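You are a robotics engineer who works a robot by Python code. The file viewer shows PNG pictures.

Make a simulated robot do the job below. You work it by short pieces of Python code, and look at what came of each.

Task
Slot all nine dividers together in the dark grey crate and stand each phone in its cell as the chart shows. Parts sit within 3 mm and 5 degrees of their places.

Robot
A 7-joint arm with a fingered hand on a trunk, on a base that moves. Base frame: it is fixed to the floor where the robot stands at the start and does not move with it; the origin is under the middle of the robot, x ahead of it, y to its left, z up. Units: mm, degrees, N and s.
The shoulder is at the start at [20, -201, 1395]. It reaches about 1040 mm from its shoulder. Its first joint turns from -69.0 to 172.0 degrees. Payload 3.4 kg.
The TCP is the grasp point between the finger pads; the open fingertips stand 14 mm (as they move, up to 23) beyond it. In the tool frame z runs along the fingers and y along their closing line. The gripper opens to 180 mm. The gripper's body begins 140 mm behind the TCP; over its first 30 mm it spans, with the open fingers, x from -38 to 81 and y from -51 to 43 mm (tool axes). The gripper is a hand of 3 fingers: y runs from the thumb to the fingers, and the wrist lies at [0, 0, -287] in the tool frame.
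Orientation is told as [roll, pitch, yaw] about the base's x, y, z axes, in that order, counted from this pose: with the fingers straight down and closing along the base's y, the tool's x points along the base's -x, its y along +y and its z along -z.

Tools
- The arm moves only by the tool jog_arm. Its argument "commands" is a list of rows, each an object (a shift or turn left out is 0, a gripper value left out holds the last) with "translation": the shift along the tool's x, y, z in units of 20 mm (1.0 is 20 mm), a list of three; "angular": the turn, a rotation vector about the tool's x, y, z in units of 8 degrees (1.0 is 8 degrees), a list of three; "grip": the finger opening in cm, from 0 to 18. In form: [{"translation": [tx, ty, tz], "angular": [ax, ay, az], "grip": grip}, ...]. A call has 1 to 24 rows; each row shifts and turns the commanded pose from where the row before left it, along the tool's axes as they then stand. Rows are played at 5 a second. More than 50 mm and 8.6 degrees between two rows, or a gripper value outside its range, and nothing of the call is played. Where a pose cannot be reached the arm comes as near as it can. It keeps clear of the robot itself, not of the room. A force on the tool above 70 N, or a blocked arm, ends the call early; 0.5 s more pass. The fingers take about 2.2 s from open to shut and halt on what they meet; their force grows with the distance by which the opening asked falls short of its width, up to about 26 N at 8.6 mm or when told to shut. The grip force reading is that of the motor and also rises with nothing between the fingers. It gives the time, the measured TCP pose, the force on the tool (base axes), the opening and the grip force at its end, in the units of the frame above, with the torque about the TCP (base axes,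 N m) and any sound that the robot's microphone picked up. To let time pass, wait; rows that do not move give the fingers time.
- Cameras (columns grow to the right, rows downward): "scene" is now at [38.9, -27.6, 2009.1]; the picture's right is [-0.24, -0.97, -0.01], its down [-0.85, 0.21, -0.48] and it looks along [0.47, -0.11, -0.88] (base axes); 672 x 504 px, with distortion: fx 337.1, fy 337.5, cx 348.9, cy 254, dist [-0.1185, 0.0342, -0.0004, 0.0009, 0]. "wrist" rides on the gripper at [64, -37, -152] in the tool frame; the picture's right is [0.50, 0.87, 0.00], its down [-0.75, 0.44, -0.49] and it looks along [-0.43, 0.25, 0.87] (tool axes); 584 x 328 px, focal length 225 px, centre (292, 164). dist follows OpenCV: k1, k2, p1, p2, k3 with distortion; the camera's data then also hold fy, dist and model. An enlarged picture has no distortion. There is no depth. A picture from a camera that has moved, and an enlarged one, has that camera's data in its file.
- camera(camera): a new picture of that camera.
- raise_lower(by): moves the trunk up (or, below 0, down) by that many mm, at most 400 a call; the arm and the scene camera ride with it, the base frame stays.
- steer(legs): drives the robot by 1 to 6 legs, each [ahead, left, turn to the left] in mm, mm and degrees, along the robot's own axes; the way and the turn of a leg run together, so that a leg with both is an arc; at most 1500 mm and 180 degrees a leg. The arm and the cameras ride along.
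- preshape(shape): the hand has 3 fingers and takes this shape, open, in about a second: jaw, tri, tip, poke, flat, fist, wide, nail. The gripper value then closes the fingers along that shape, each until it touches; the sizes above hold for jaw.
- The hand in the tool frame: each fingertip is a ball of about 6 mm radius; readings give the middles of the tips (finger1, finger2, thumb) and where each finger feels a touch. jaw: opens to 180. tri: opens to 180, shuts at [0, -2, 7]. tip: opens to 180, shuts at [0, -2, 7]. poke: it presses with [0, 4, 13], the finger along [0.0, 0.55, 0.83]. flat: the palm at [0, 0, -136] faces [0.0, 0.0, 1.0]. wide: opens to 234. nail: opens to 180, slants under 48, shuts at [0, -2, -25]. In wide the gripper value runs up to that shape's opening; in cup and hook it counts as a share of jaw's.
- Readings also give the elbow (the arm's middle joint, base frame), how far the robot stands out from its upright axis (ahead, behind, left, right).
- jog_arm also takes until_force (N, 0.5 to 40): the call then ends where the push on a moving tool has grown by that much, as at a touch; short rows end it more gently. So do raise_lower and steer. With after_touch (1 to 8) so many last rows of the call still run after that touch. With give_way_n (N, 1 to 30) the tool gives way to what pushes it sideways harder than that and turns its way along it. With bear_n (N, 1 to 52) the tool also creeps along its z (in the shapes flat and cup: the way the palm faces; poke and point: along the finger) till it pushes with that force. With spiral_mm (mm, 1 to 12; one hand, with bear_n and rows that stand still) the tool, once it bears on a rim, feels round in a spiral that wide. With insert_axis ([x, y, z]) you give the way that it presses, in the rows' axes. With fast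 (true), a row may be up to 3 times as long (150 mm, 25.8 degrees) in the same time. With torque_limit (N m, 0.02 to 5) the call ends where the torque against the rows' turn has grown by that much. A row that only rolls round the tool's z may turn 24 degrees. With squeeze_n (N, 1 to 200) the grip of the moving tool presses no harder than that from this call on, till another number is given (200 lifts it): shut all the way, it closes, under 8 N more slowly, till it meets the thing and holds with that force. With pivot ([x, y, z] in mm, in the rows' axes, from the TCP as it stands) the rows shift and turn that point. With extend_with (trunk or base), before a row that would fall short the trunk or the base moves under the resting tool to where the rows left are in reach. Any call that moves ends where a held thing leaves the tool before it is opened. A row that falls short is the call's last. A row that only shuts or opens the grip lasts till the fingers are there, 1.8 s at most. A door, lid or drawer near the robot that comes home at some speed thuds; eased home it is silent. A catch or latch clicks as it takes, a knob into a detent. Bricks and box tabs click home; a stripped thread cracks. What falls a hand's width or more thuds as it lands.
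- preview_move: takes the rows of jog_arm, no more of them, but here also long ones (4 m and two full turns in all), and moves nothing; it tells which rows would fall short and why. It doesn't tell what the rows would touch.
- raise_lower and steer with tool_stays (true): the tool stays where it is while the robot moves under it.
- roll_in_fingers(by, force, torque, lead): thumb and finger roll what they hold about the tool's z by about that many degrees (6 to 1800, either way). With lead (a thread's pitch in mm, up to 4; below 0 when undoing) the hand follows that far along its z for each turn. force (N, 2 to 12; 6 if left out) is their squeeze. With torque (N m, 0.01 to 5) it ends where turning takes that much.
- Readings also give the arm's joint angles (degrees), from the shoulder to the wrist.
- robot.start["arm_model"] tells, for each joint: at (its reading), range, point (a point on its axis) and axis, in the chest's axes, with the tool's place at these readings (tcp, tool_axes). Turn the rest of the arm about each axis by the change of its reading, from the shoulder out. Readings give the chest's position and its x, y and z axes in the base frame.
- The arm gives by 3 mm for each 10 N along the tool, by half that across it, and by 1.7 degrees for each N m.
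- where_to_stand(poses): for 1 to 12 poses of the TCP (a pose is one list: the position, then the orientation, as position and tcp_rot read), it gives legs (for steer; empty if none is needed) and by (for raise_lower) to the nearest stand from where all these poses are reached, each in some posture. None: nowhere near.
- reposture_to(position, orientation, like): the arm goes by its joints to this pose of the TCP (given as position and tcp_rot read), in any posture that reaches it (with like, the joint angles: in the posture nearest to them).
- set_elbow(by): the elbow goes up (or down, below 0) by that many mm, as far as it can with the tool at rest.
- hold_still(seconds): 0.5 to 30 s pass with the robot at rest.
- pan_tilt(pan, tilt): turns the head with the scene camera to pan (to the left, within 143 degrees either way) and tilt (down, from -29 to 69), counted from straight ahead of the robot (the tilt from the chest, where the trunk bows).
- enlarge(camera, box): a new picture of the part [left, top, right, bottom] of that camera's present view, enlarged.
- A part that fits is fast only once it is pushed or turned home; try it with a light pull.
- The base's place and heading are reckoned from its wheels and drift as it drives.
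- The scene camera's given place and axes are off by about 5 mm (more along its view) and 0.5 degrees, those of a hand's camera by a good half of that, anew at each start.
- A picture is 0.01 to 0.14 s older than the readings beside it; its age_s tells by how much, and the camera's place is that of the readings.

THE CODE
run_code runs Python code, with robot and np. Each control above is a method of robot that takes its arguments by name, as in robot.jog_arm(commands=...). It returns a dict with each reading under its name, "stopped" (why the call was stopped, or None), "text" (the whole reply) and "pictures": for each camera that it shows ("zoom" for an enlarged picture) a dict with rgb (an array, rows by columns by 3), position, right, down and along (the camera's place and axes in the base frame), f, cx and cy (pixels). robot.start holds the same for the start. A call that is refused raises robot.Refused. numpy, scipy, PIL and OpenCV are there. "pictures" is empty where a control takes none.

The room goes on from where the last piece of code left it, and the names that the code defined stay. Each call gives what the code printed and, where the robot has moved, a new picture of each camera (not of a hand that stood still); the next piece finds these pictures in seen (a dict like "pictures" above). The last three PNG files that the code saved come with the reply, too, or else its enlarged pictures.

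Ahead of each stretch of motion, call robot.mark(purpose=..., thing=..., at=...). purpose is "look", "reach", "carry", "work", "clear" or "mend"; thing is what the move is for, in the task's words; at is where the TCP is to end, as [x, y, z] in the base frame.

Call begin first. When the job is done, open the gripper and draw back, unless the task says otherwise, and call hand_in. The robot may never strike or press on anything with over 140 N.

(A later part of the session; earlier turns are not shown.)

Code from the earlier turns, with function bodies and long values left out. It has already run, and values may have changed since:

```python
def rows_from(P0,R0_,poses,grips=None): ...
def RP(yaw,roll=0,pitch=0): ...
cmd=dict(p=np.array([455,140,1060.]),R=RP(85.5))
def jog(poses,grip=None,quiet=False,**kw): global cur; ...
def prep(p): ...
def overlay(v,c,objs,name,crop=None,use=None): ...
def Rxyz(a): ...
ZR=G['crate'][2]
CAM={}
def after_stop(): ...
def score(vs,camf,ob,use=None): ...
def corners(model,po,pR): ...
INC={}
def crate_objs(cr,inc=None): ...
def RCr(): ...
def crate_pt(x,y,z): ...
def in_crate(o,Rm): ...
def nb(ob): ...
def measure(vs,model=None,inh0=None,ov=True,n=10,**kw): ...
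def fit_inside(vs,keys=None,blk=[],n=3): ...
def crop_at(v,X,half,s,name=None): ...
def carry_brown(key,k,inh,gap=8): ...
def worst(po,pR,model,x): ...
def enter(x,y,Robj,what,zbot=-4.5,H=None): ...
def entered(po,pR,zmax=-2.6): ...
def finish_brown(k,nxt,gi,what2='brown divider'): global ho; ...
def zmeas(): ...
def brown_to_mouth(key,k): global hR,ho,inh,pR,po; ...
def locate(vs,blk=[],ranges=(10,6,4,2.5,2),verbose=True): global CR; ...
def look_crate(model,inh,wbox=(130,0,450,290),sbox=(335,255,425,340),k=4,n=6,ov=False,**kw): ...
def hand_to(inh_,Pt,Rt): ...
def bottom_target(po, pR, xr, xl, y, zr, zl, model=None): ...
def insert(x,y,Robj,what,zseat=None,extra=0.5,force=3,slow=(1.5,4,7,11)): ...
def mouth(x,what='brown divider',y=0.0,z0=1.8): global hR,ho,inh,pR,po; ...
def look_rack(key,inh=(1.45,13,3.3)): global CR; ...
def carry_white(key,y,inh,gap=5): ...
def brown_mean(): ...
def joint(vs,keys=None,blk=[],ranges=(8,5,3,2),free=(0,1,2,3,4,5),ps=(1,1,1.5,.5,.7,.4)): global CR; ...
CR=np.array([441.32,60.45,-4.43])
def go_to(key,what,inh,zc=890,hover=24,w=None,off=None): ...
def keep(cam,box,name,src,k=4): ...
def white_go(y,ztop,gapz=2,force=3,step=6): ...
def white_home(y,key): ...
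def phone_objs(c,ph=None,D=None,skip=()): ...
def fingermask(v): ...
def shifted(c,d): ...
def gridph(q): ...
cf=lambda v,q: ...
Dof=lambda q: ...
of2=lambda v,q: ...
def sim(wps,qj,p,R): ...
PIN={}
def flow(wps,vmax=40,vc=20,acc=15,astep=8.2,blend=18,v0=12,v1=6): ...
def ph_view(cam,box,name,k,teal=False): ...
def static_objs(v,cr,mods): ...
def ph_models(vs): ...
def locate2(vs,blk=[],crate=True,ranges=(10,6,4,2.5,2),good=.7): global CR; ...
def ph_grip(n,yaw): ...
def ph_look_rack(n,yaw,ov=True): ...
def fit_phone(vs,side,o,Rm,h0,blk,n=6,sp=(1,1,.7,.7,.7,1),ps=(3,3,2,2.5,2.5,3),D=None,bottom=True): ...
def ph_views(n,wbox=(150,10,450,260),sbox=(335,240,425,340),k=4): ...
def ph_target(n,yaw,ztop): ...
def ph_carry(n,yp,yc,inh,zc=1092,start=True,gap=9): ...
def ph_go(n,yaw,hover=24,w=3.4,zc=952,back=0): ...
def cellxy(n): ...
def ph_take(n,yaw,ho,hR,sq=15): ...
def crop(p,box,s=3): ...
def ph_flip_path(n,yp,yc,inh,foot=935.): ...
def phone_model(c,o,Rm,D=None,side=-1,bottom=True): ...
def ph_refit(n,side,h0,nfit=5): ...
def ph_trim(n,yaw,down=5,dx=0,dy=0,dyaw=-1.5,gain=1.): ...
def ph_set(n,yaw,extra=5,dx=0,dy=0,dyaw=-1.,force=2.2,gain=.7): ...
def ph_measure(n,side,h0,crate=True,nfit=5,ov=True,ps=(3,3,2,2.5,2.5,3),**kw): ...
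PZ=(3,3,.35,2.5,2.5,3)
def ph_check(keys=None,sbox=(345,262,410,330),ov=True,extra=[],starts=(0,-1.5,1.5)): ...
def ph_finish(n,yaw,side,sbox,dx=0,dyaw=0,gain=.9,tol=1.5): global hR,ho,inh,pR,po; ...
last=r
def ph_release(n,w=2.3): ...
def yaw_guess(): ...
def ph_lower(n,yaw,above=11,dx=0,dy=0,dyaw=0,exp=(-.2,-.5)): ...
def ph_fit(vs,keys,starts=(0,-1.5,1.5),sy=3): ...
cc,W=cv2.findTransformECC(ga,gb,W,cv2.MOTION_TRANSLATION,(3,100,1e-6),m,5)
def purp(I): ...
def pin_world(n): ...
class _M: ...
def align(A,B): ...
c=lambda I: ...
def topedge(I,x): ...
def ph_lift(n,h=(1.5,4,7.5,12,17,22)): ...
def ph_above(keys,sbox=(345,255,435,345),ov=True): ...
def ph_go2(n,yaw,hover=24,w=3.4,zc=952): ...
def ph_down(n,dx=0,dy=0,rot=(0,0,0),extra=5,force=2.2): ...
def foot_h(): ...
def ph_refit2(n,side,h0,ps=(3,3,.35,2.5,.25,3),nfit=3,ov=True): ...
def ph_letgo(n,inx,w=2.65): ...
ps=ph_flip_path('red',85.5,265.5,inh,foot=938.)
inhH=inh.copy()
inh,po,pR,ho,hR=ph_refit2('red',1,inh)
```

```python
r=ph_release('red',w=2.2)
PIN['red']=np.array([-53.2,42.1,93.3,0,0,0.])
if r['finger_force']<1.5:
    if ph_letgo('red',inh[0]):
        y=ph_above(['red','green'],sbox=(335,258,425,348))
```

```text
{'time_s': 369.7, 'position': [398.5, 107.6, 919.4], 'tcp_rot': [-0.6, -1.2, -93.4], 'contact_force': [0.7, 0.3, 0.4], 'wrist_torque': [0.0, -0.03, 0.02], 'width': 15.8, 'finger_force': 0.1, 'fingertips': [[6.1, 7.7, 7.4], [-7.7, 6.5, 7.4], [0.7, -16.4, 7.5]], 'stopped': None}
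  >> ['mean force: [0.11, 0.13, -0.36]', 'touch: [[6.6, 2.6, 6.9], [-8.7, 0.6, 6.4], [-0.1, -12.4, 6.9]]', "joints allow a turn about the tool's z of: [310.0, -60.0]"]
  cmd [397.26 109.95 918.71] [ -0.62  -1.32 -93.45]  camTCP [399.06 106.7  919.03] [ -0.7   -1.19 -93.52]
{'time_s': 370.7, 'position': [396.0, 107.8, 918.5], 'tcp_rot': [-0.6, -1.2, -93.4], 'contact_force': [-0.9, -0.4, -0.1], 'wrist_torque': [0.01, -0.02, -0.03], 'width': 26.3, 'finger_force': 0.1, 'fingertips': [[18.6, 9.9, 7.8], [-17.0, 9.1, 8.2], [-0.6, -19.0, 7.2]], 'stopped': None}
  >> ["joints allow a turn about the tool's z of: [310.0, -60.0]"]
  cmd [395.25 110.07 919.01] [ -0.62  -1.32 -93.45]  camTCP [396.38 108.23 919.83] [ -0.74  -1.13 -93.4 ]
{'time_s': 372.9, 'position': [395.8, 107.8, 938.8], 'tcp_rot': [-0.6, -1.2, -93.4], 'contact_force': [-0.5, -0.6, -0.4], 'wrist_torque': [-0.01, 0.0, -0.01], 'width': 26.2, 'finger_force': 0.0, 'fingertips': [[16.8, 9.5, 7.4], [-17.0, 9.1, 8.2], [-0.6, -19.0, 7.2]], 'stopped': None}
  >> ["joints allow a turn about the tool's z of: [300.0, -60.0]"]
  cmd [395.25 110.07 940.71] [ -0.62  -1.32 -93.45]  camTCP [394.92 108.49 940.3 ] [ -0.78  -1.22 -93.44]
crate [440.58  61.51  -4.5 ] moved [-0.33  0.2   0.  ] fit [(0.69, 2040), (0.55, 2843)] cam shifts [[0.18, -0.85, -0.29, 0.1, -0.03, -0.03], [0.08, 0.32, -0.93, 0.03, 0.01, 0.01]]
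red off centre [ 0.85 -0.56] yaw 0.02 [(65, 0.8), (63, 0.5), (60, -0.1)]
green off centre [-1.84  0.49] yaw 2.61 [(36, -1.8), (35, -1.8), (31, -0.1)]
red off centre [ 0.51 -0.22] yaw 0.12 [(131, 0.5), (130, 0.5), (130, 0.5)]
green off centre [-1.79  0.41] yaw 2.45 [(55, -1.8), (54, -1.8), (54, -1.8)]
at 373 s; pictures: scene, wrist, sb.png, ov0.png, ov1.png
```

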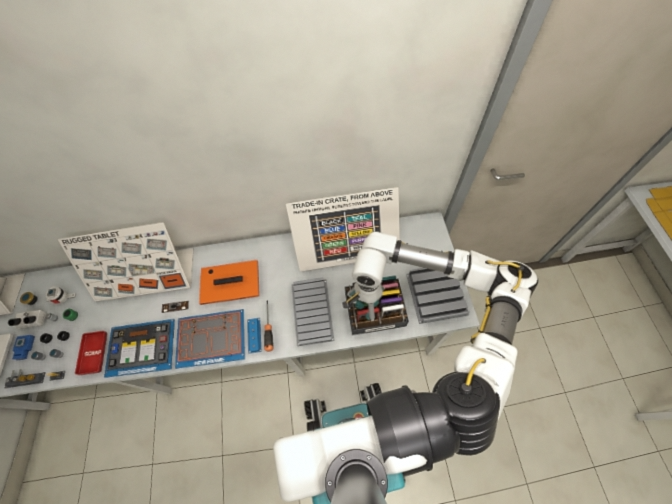

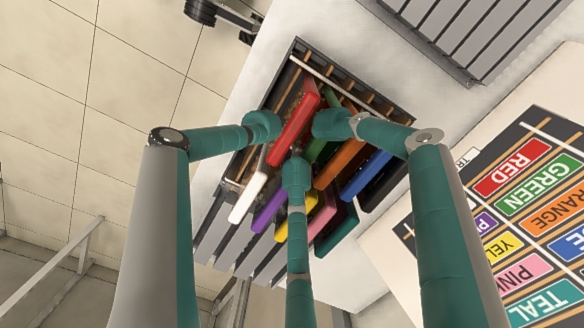

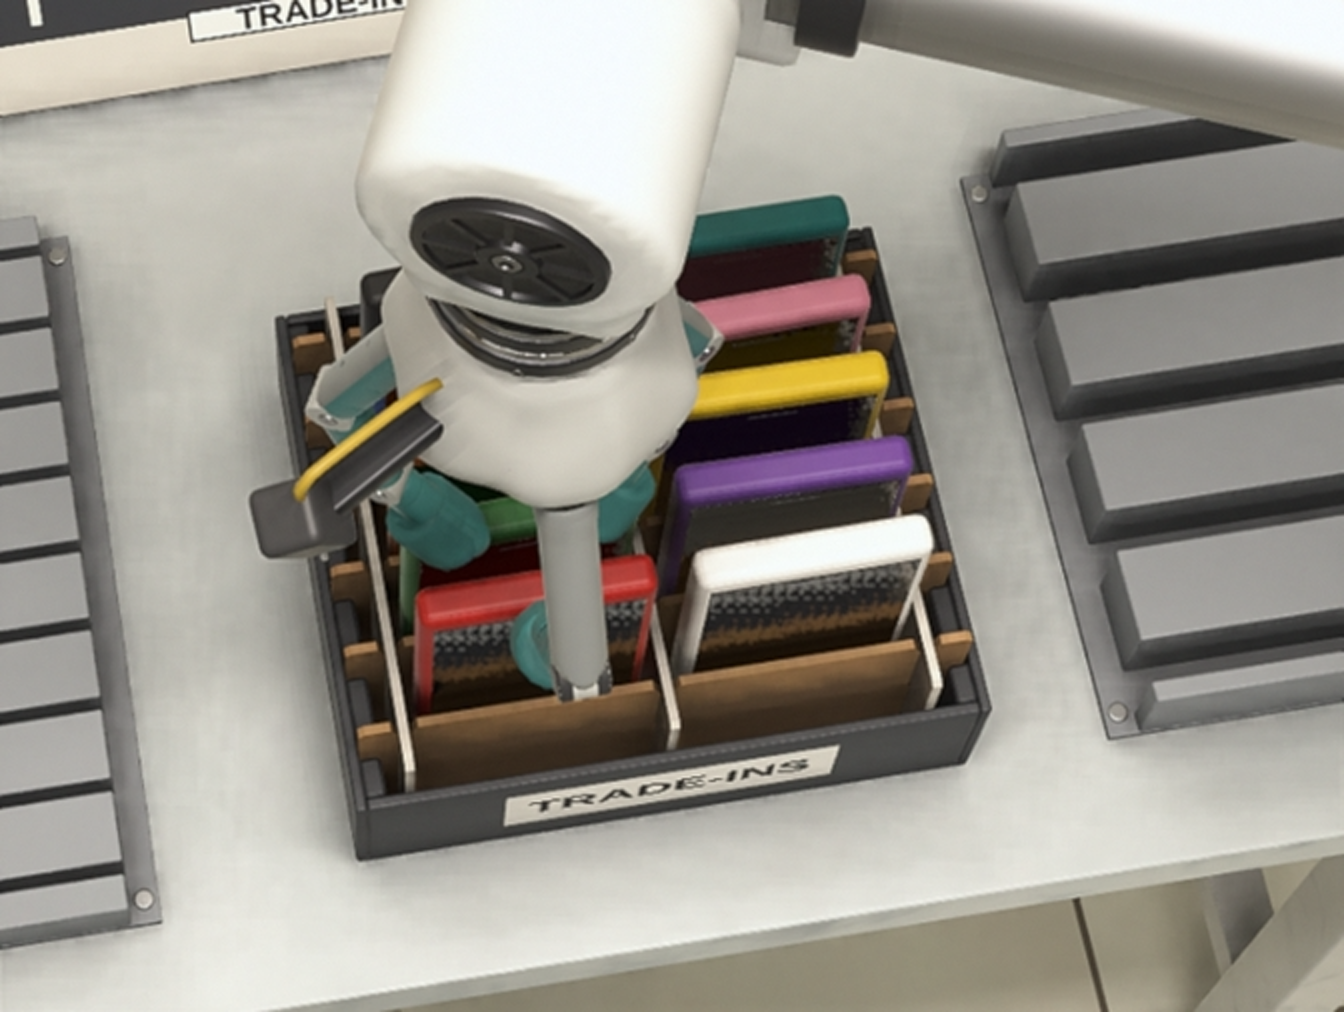

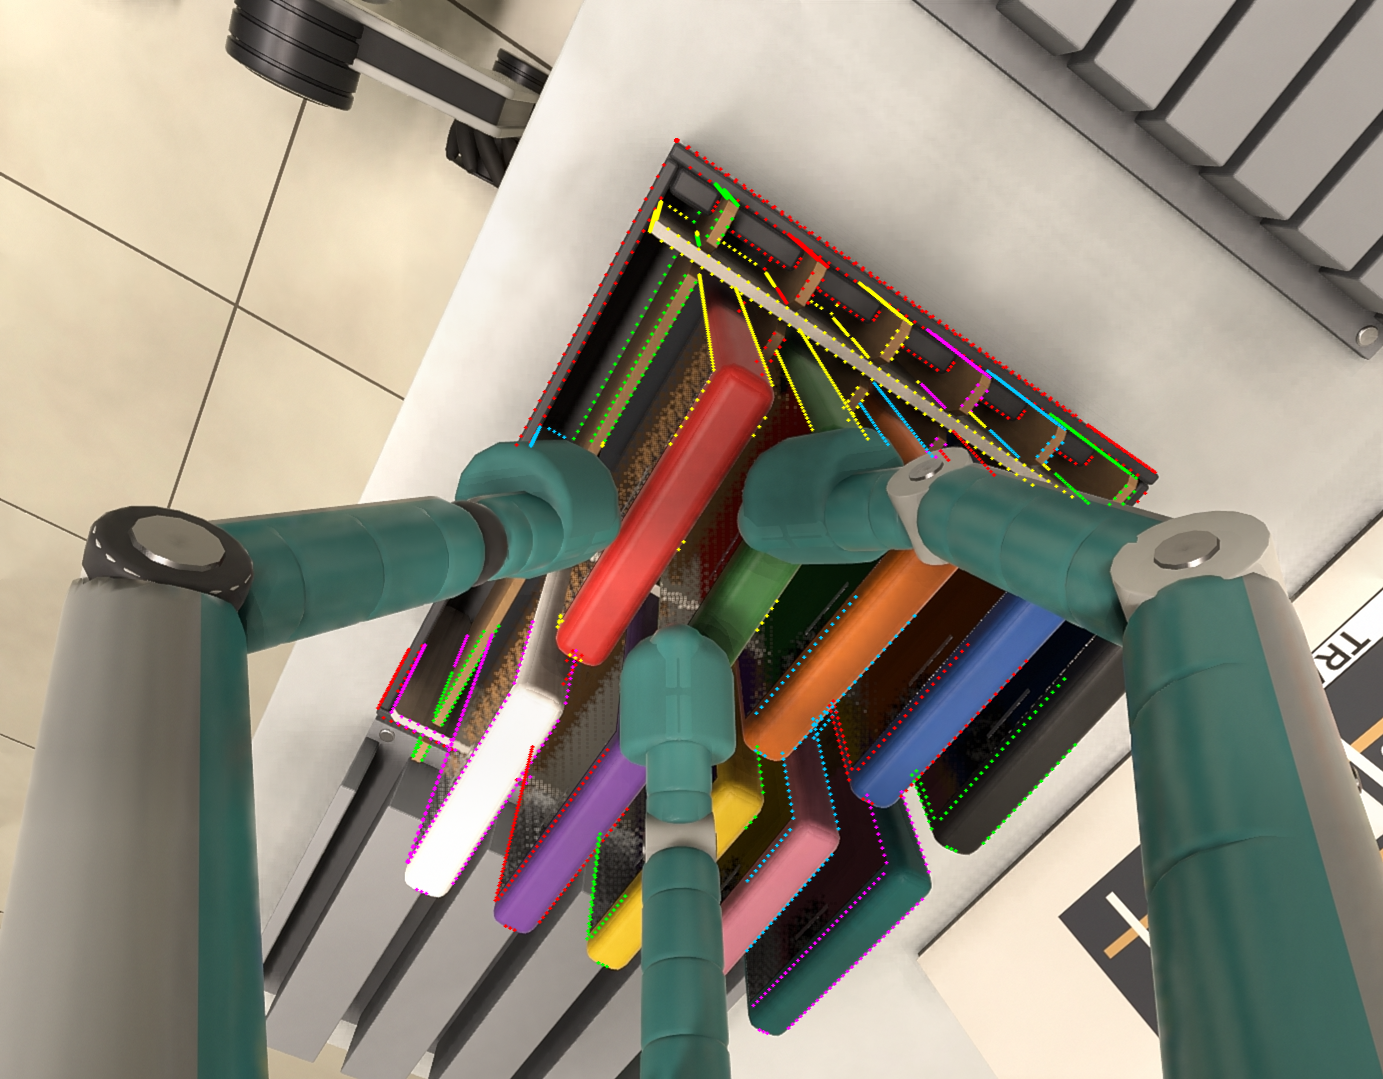

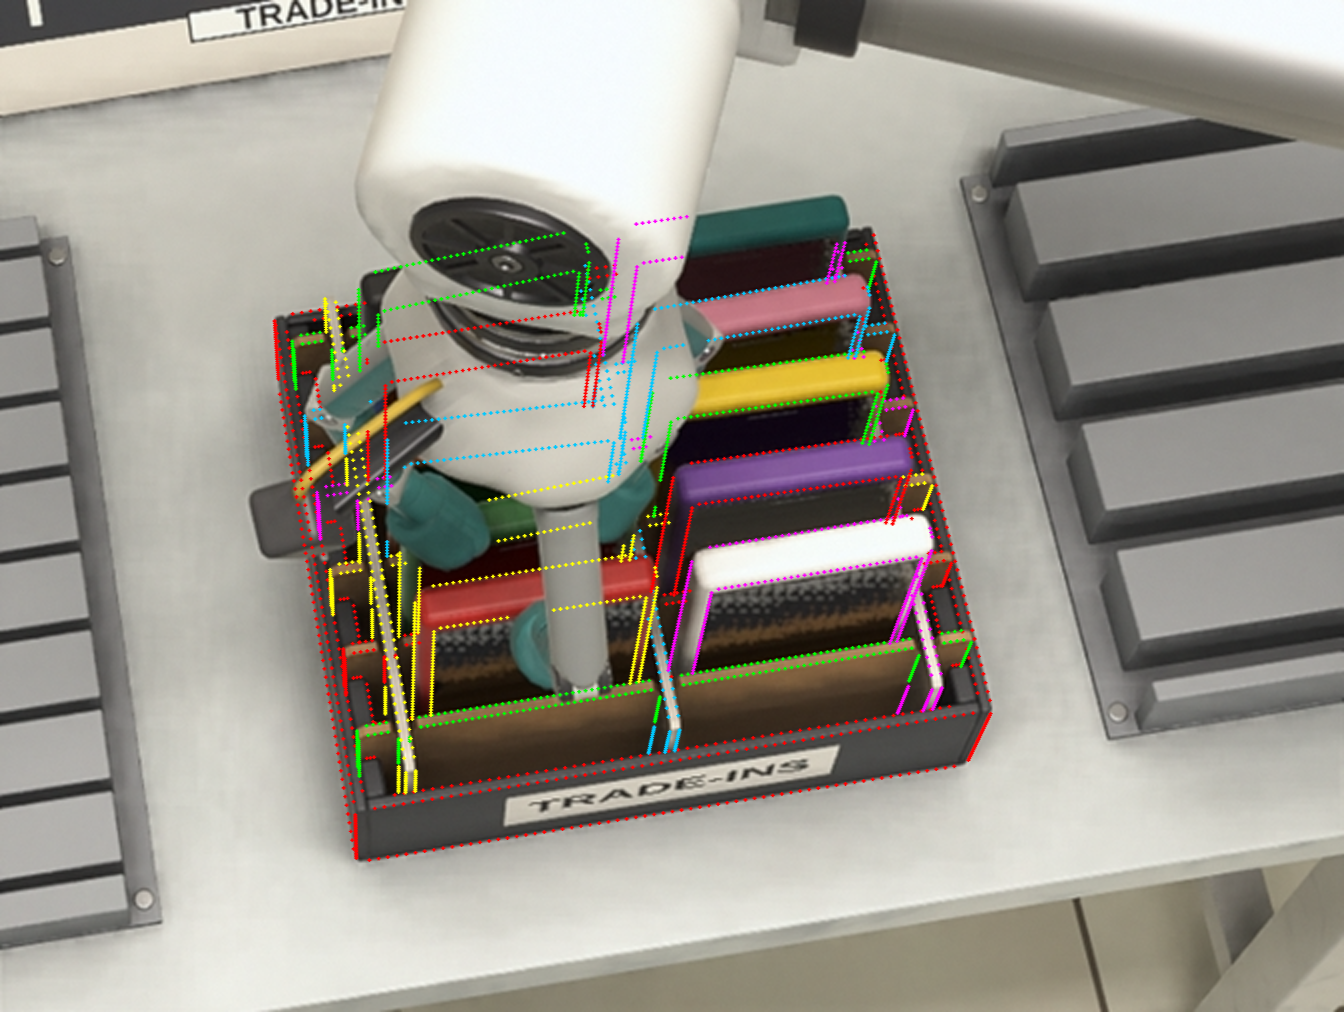

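```python
import inspect
p0=cmd['p'].copy();R0c=cmd['R'].copy()
for end,yaw in (((380,-110,1080),255),((370,-130,1090),245)):
    ps=flow([((p0[0],p0[1],1015),R0c,30),(end,RP(yaw))])
    pv=robot.preview_move(commands=rows_from(p0,R0c,ps))
    print(end,yaw,len(ps),pv['text'][:600])
    print([tuple(np.round(p[0])) for p in ps])
```

```text
(380, -110, 1080) 255 10 every row is in reach
fingertips at the last pose, as now bent (base frame): [[394.0, -98.0, 1073.0], [385.0, -131.0, 1072.0], [361.0, -107.0, 1073.0]]
[(np.float64(395.0), np.float64(110.0), np.float64(959.0)), (np.float64(395.0), np.float64(110.0), np.float64(989.0)), (np.float64(395.0), np.float64(102.0), np.float64(1016.0)), (np.float64(392.0), np.float64(69.0), np.float64(1027.0)), (np.float64(390.0), np.float64(34.0), np.float64(1038.0)), (np.float64(387.0), np.float64(-3.0), np.float64(1048.0)), (np.float64(385.0), np.float64(-39.0), np.float64(1059.0)), (np.float64(383.0), np.float64(-74.0), np.float64(1069.0)), (np.float64(381.0), np.float64(-99.0), np.float64(1077.0)), (np.float64(380.0), np.float64(-110.0), np.float64(1080.0))]
(370, -130, 1090) 245 10 every row is in reach
fingertips at the last pose, as now bent (base frame): [[386.0, -121.0, 1083.0], [372.0, -152.0, 1082.0], [352.0, -123.0, 1083.0]]
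[(np.float64(395.0), np.float64(110.0), np.float64(960.0)), (np.float64(395.0), np.float64(110.0), np.float64(994.0)), (np.float64(394.0), np.float64(97.0), np.float64(1019.0)), (np.float64(390.0), np.float64(61.0), np.float64(1030.0)), (np.float64(386.0), np.float64(23.0), np.float64(1042.0)), (np.float64(382.0), np.float64(-15.0), np.float64(1054.0)), (np.float64(378.0), np.float64(-53.0), np.float64(1066.0)), (np.float64(374.0), np.float64(-90.0), np.float64(1078.0)), (np.float64(371.0), np.float64(-118.0), np.float64(1086.0)), (np.float64(370.0), np.float64(-130.0), np.float64(1090.0))]
at 373 s; pictures: scene, wrist
```

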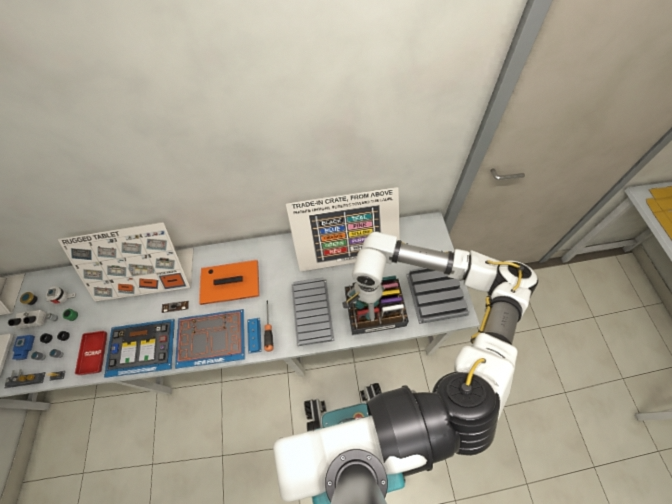

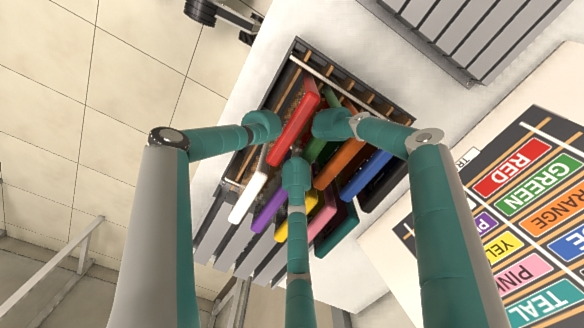

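```python
end=(380,-110,1080)
robot.mark(purpose='clear',thing='red phone',at=list(end))
ps=flow([((p0[0],p0[1],1015),R0c,30),(end,RP(255))])
r=jog(ps,grip=[2.6,2.6,4,6,8,9,9,9,9,9][:len(ps)])
```

```text
{'time_s': 375.4, 'position': [380.3, -112.1, 1080.2], 'tcp_rot': [-0.3, 0.3, -105.1], 'contact_force': [0.1, 0.1, 0.6], 'wrist_torque': [0.02, 0.04, 0.0], 'width': 90.1, 'finger_force': 0.0, 'fingertips': [[43.7, 25.7, 8.0], [-44.5, 25.2, 8.4], [0.1, -52.0, 7.2]], 'stopped': None}
  >> ["joints allow a turn about the tool's z of: [300.0, -30.0]"]
  cmd [ 380. -110. 1080.] [   0.    0. -105.]  camTCP [ 381.47 -112.88 1080.18] [  -0.22    0.16 -105.11]
at 375 s; pictures: scene, wrist
```

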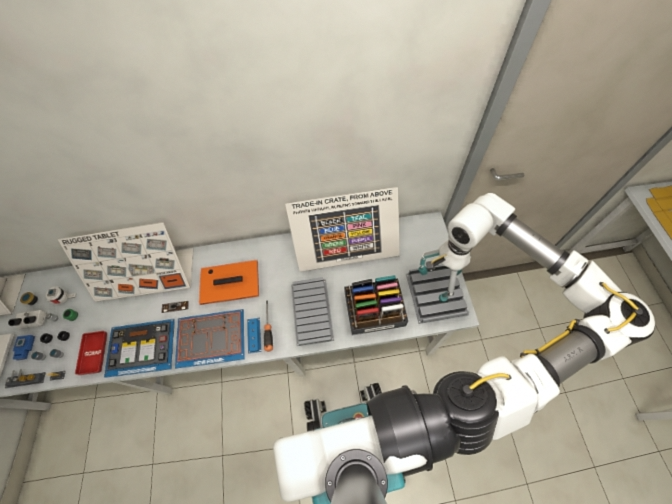

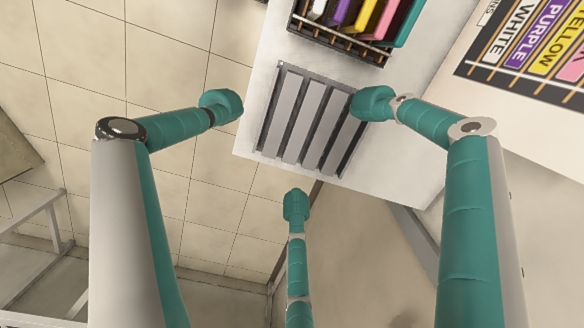

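```python
res=ph_check(sbox=(340,265,414,339))
```

```text
crate [440.72  61.16  -4.51] moved [ 0.14 -0.35 -0.01] fit [(0.67, 3091)] cam shifts [[-0.07, 0.17, -0.37, 0.03, 0.01, 0.0]]
blue off centre [1.08 1.25] yaw 0.58 [(50, np.float64(1.1)), (48, np.float64(1.1)), (43, np.float64(-0.6))]
black off centre [-0.64 -0.15] yaw 3.26 [(39, np.float64(-0.6)), (39, np.float64(-0.6)), (37, np.float64(-1.2))]
orange off centre [-1.33 -0.41] yaw -2.15 [(58, np.float64(-1.3)), (58, np.float64(-1.3)), (45, np.float64(-2.7))]
white off centre [-0.82 -0.54] yaw 0.31 [(79, np.float64(-0.8)), (79, np.float64(-0.8)), (79, np.float64(-0.8))]
green off centre [-0.54  0.28] yaw 2.16 [(57, np.float64(-0.5)), (46, np.float64(-2.0)), (46, np.float64(-2.0))]
purple off centre [-0.85 -0.37] yaw -0.82 [(37, np.float64(-0.9)), (36, np.float64(-0.9)), (36, np.float64(-0.9))]
yellow off centre [0.71 0.45] yaw -0.88 [(65, np.float64(0.7)), (64, np.float64(0.7)), (51, np.float64(-0.6))]
pink off centre [-1.12  0.42] yaw 1.18 [(51, np.float64(-1.1)), (51, np.float64(-1.1)), (42, np.float64(-2.6))]
teal off centre [-0.54  1.09] yaw 0.09 [(63, np.float64(-0.5)), (54, np.float64(0.5)), (53, np.float64(0.5))]
red off centre [ 0.59 -0.25] yaw 0.1 [(69, np.float64(0.6)), (68, np.float64(0.6)), (66, np.float64(0.6))]
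at 375 s; pictures: sc.png, ov1.png
```

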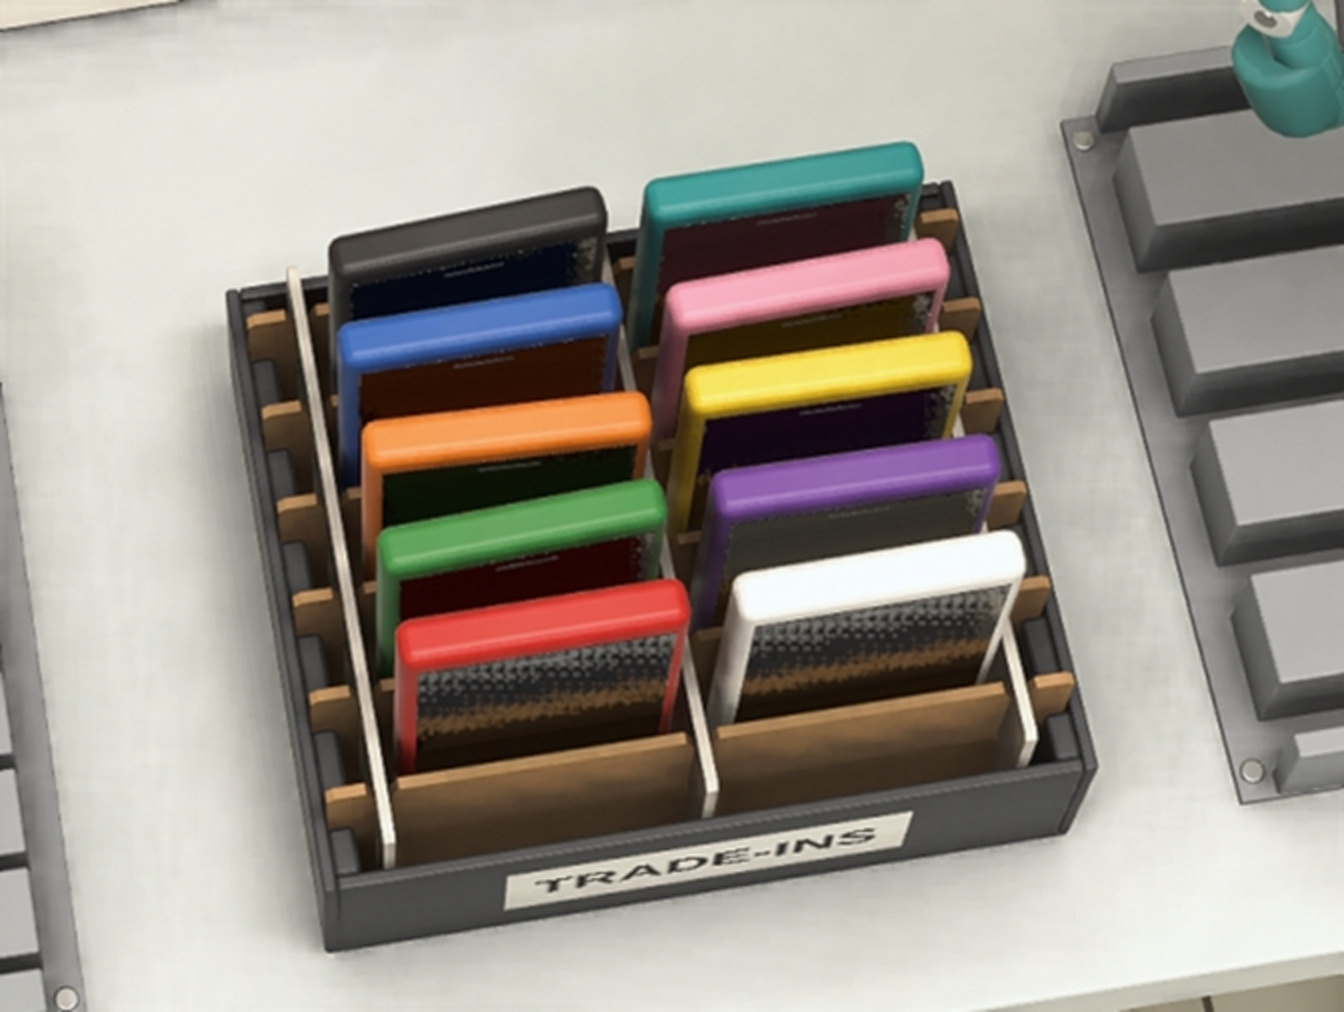

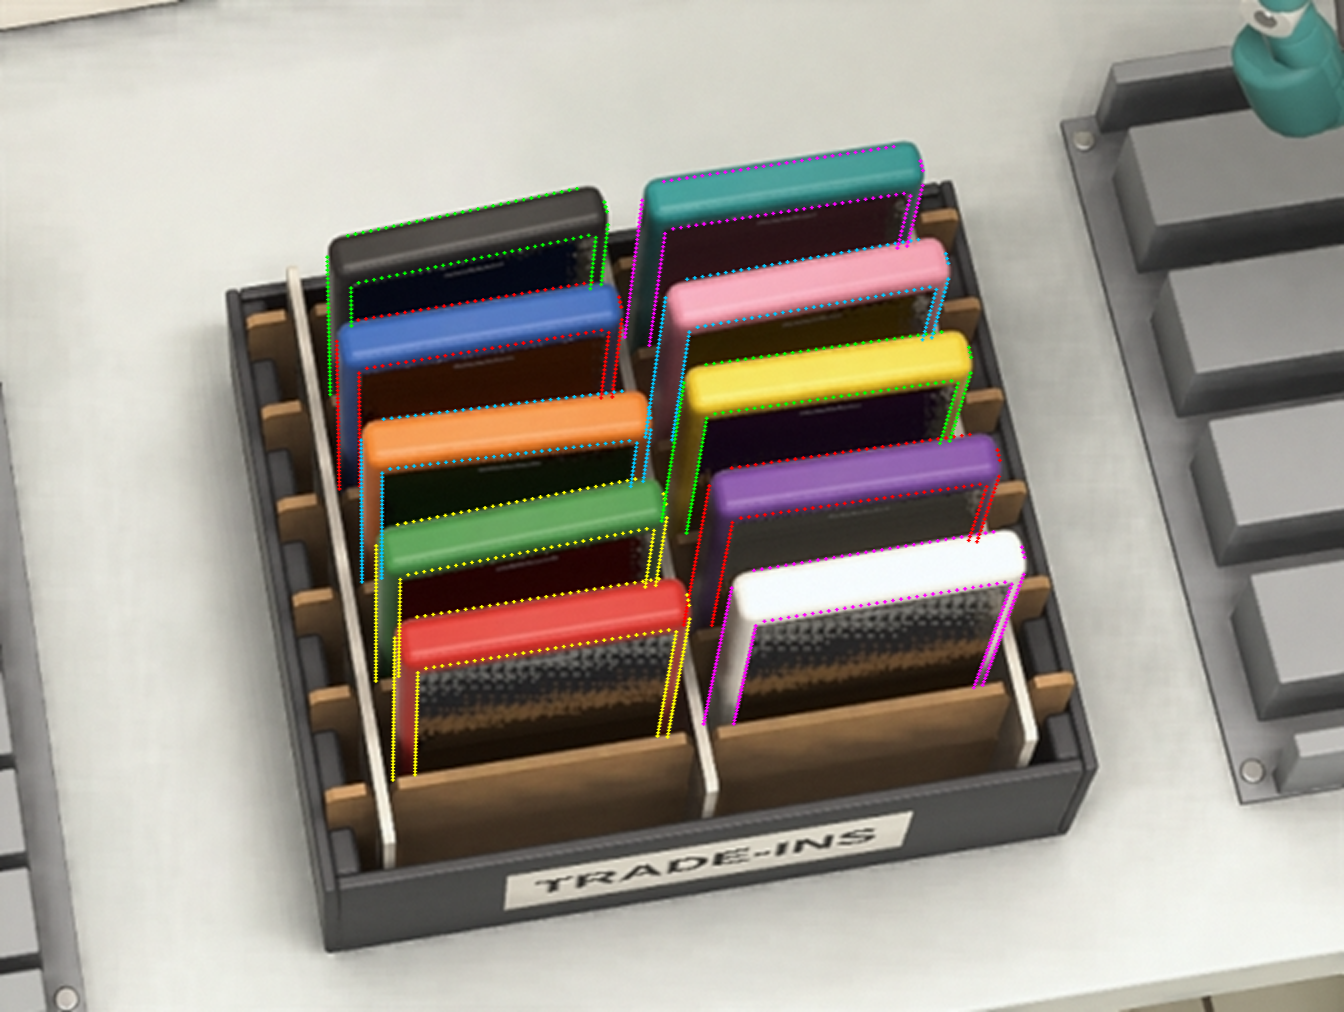

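```python
from PIL import Image
z=robot.enlarge(camera='scene',box=[282,182,404,274])['pictures']['zoom']
Image.fromarray(z['rgb']).resize((1344,1008),Image.LANCZOS).save('chart_final.png')
z2=robot.enlarge(camera='wrist',box=[275,0,435,90])['pictures']['zoom']
Image.fromarray(z2['rgb']).resize((z2['rgb'].shape[1]*2,z2['rgb'].shape[0]*2),Image.LANCZOS).save('side_final.png')
z3=robot.enlarge(camera='scene',box=[0,190,300,415])['pictures']['zoom']
Image.fromarray(z3['rgb']).resize((1344,1008),Image.LANCZOS).save('left_final.png')
```

```text
at 375 s; pictures: chart_final.png, side_final.png, left_final.png
```

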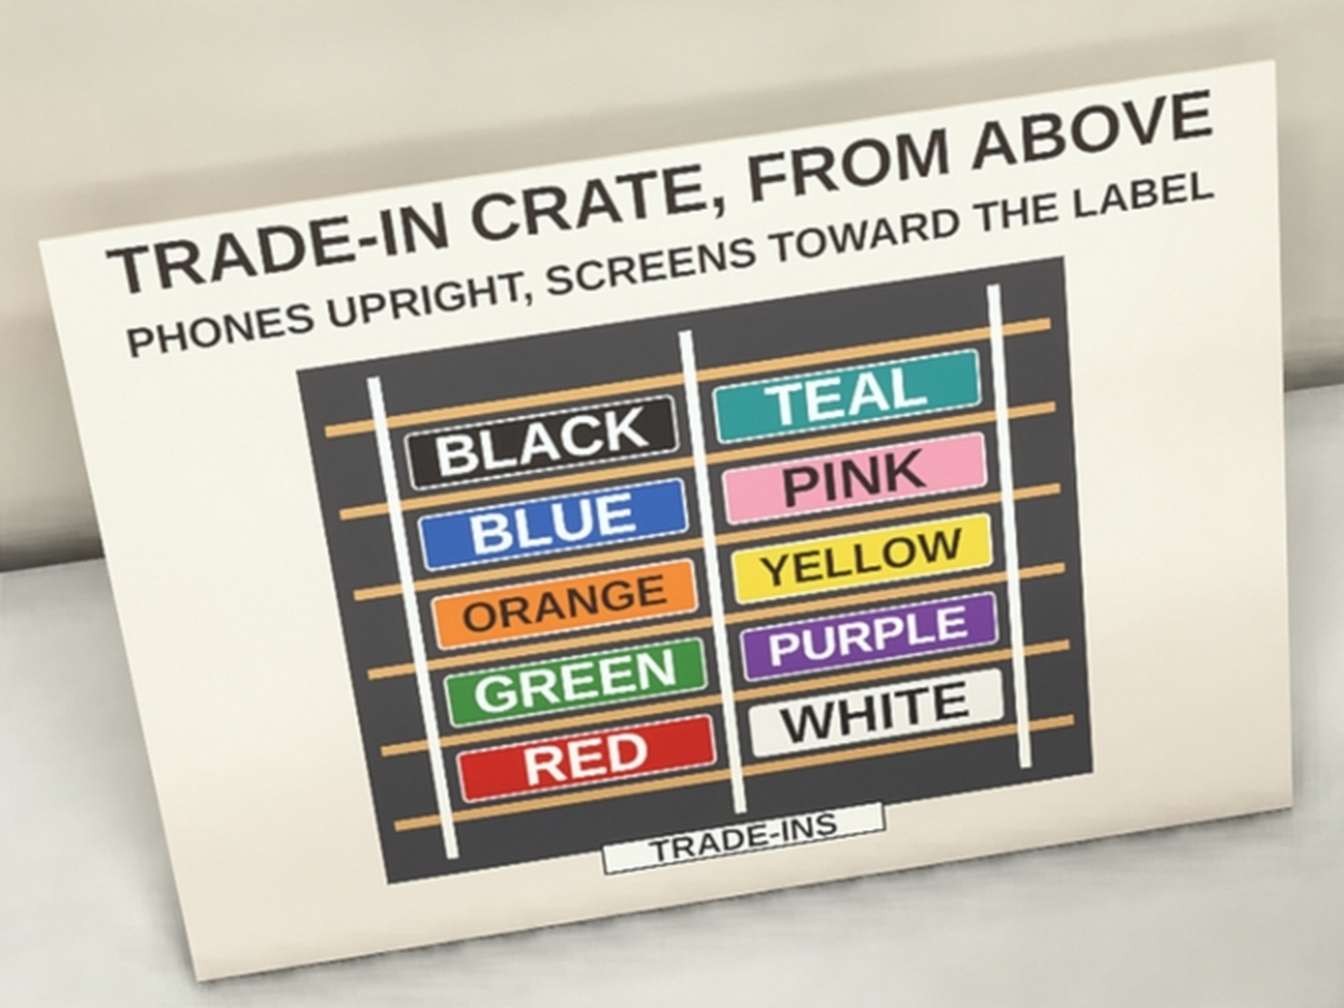

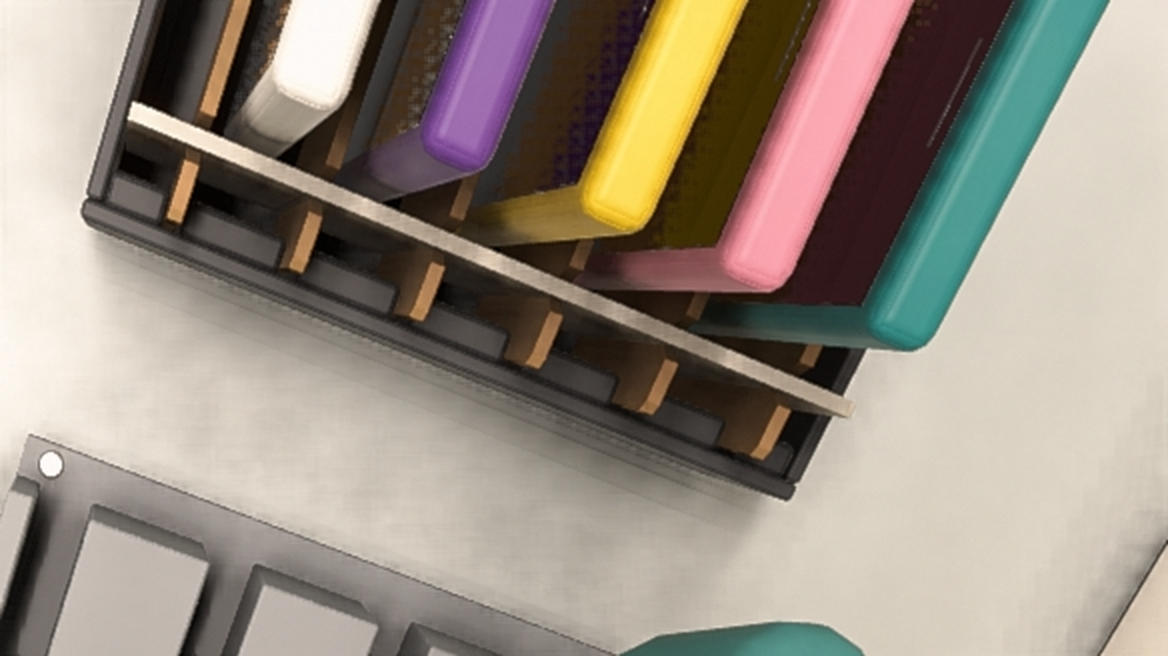

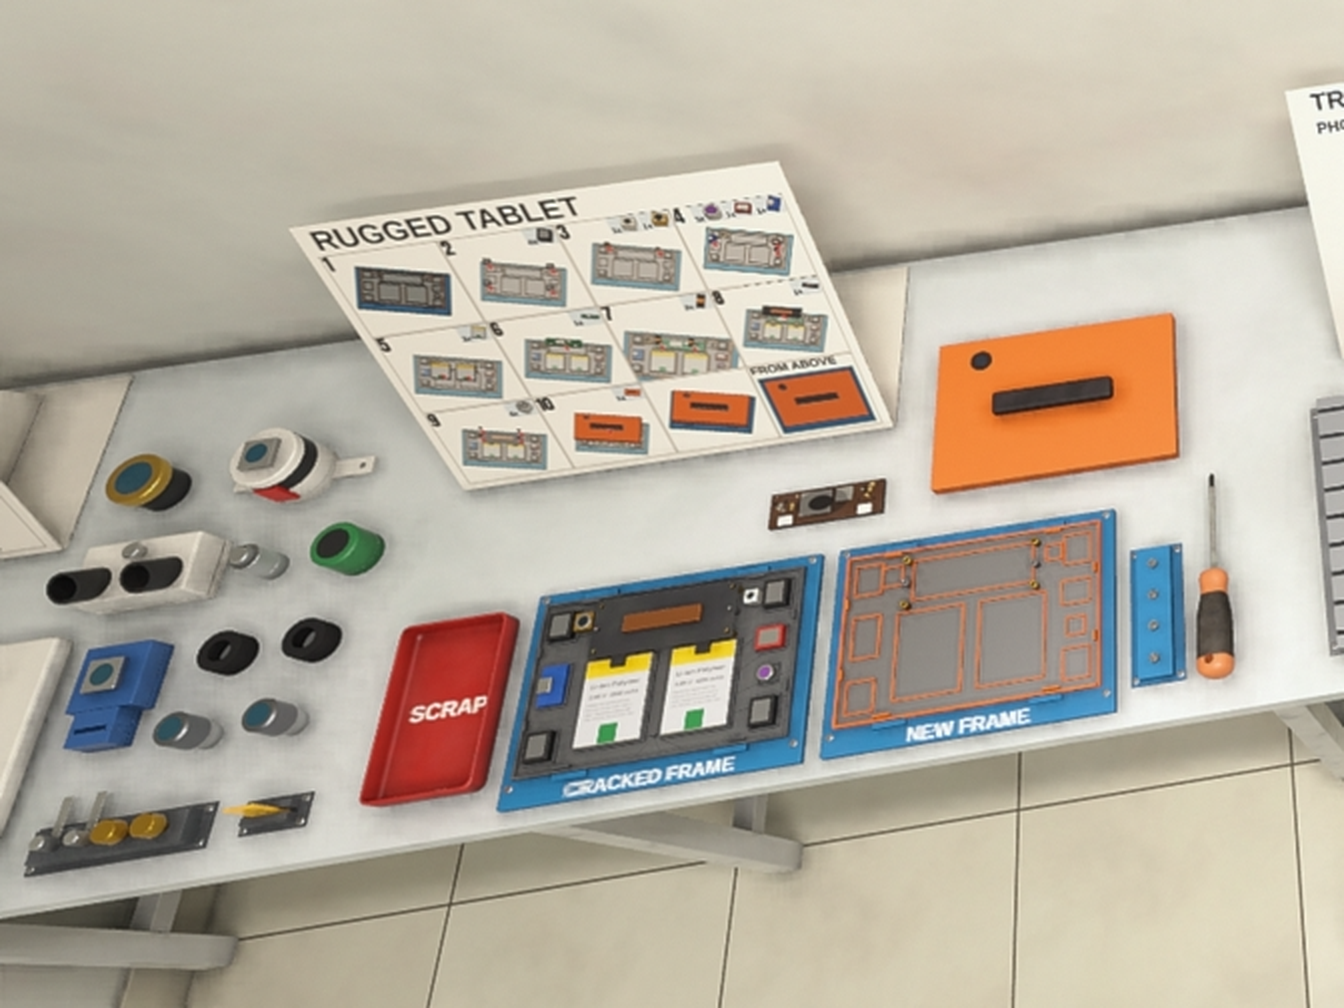

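```python
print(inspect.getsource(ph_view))
print({k:np.round(v[1],2).tolist() for k,v in INC.items()})
INC_b={k:(v[0],v[1].copy()) for k,v in INC.items()};CR_b=CR.copy()
ph_view('wrist',(275,0,435,90),'wf',2,teal=True)
locate2(['wf'],good=.3)
ph_fit(['sc','wf'],['white','purple','yellow','pink','teal'])
o=np.r_[CR[:2],ZR];Rc=RCr();mods=ph_models(['sc','wf'])
blk=nb([(mods['sc'][n],o+Rc@p[:3],Rc@Rxyz(p[3:])) for n,p in PIN.items()])
joint(['sc','wf'],blk=blk,free=(0,1,2),ranges=(5,3,2))
overlay('wf',CAM['wf'],crate_objs(CR)+blk,'ov2')
overlay('sc',CAM['sc'],crate_objs(CR)+blk,'ov1')
```

```text
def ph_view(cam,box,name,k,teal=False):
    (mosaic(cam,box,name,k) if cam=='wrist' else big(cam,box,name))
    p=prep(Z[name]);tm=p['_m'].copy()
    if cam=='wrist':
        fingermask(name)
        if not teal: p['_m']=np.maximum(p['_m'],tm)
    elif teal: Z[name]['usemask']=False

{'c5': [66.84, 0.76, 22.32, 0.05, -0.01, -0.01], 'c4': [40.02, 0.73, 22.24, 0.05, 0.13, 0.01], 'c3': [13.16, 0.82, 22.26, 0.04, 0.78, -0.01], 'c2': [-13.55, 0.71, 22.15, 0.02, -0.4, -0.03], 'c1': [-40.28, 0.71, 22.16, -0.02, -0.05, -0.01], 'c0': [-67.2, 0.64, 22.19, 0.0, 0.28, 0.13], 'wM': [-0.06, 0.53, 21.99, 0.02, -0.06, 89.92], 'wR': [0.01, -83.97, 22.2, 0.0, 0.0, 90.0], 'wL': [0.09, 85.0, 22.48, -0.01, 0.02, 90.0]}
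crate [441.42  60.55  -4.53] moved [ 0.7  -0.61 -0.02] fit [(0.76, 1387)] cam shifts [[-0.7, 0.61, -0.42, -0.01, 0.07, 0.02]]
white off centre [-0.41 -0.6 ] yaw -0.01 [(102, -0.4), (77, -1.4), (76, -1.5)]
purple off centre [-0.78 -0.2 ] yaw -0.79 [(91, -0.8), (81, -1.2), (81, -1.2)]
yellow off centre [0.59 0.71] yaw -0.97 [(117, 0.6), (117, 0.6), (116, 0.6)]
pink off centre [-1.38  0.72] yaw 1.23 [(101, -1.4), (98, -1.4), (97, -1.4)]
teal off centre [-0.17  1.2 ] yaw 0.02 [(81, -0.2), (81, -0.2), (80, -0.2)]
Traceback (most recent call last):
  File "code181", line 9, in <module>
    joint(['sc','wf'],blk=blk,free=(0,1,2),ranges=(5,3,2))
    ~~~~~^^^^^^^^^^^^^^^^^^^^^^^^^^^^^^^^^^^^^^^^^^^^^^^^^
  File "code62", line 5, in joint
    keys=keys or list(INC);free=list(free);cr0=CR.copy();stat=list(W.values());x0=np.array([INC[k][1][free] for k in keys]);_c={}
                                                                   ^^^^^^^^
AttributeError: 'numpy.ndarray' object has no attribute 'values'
at 375 s; pictures: wf.png
```

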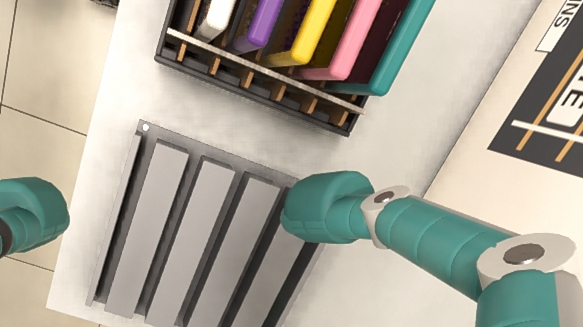

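```python
W_arr=W;W={}
try:
    joint(['sc','wf'],blk=blk,free=(0,1,2),ranges=(5,3,2))
    overlay('wf',CAM['wf'],crate_objs(CR)+blk,'ov2')
    overlay('sc',CAM['sc'],crate_objs(CR)+blk,'ov1')
finally:
    W=W_arr
for k in INC: print(k,np.round(INC[k][1][:3]-INC_b[k][1][:3],2))
```

```text
fit [(0.73, 1582), (0.76, 931)] crate [441.48  60.42  -4.5 ] [ 0.06 -0.12  0.03] [[0.43, -0.28, -0.22, 0.02, 0.0, 0.0], [-0.9, 0.6, -0.03, -0.01, 0.05, 0.01]]
   c5 [66.63  0.83 22.45  0.05 -0.01 -0.01]
   c4 [39.73  0.82 22.63  0.05  0.13  0.01]
   c3 [13.1   0.76 22.11  0.04  0.78 -0.01]
   c2 [-13.76   0.78  22.46   0.02  -0.4   -0.03]
   c1 [-40.85   0.7   22.64  -0.02  -0.05  -0.01]
   c0 [-67.55   0.78  23.39   0.     0.28   0.13]
   wM [-0.1   0.47 22.04  0.02 -0.06 89.92]
   wR [ -0.16 -83.82  22.43   0.     0.    90.  ]
   wL [ 0.27 85.22 22.55 -0.01  0.02 90.  ]
c5 [-0.21  0.07  0.13]
c4 [-0.29  0.09  0.39]
c3 [-0.06 -0.06 -0.16]
c2 [-0.21  0.07  0.3 ]
c1 [-0.56 -0.02  0.47]
c0 [-0.35  0.14  1.2 ]
wM [-0.04 -0.05  0.05]
wR [-0.17  0.15  0.23]
wL [0.18 0.22 0.07]
at 375 s; pictures: ov2.png, ov1.png
```

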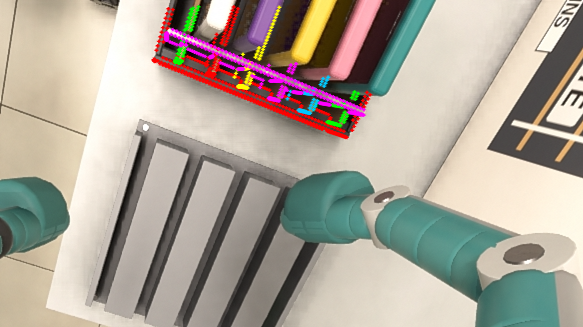

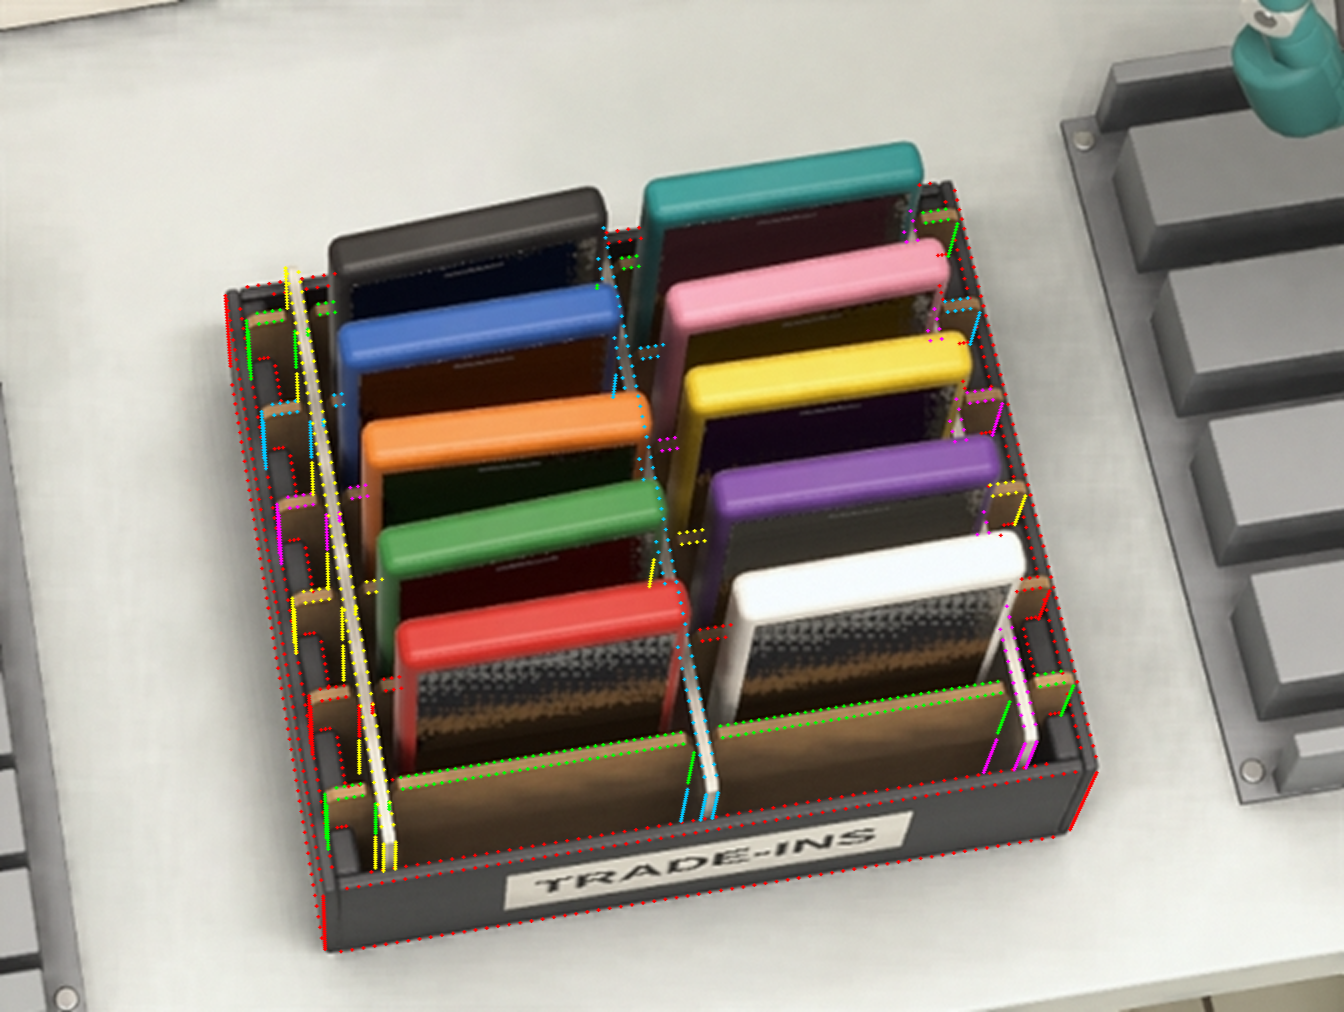

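Request:
hand_in()

```text
Handed in.
```

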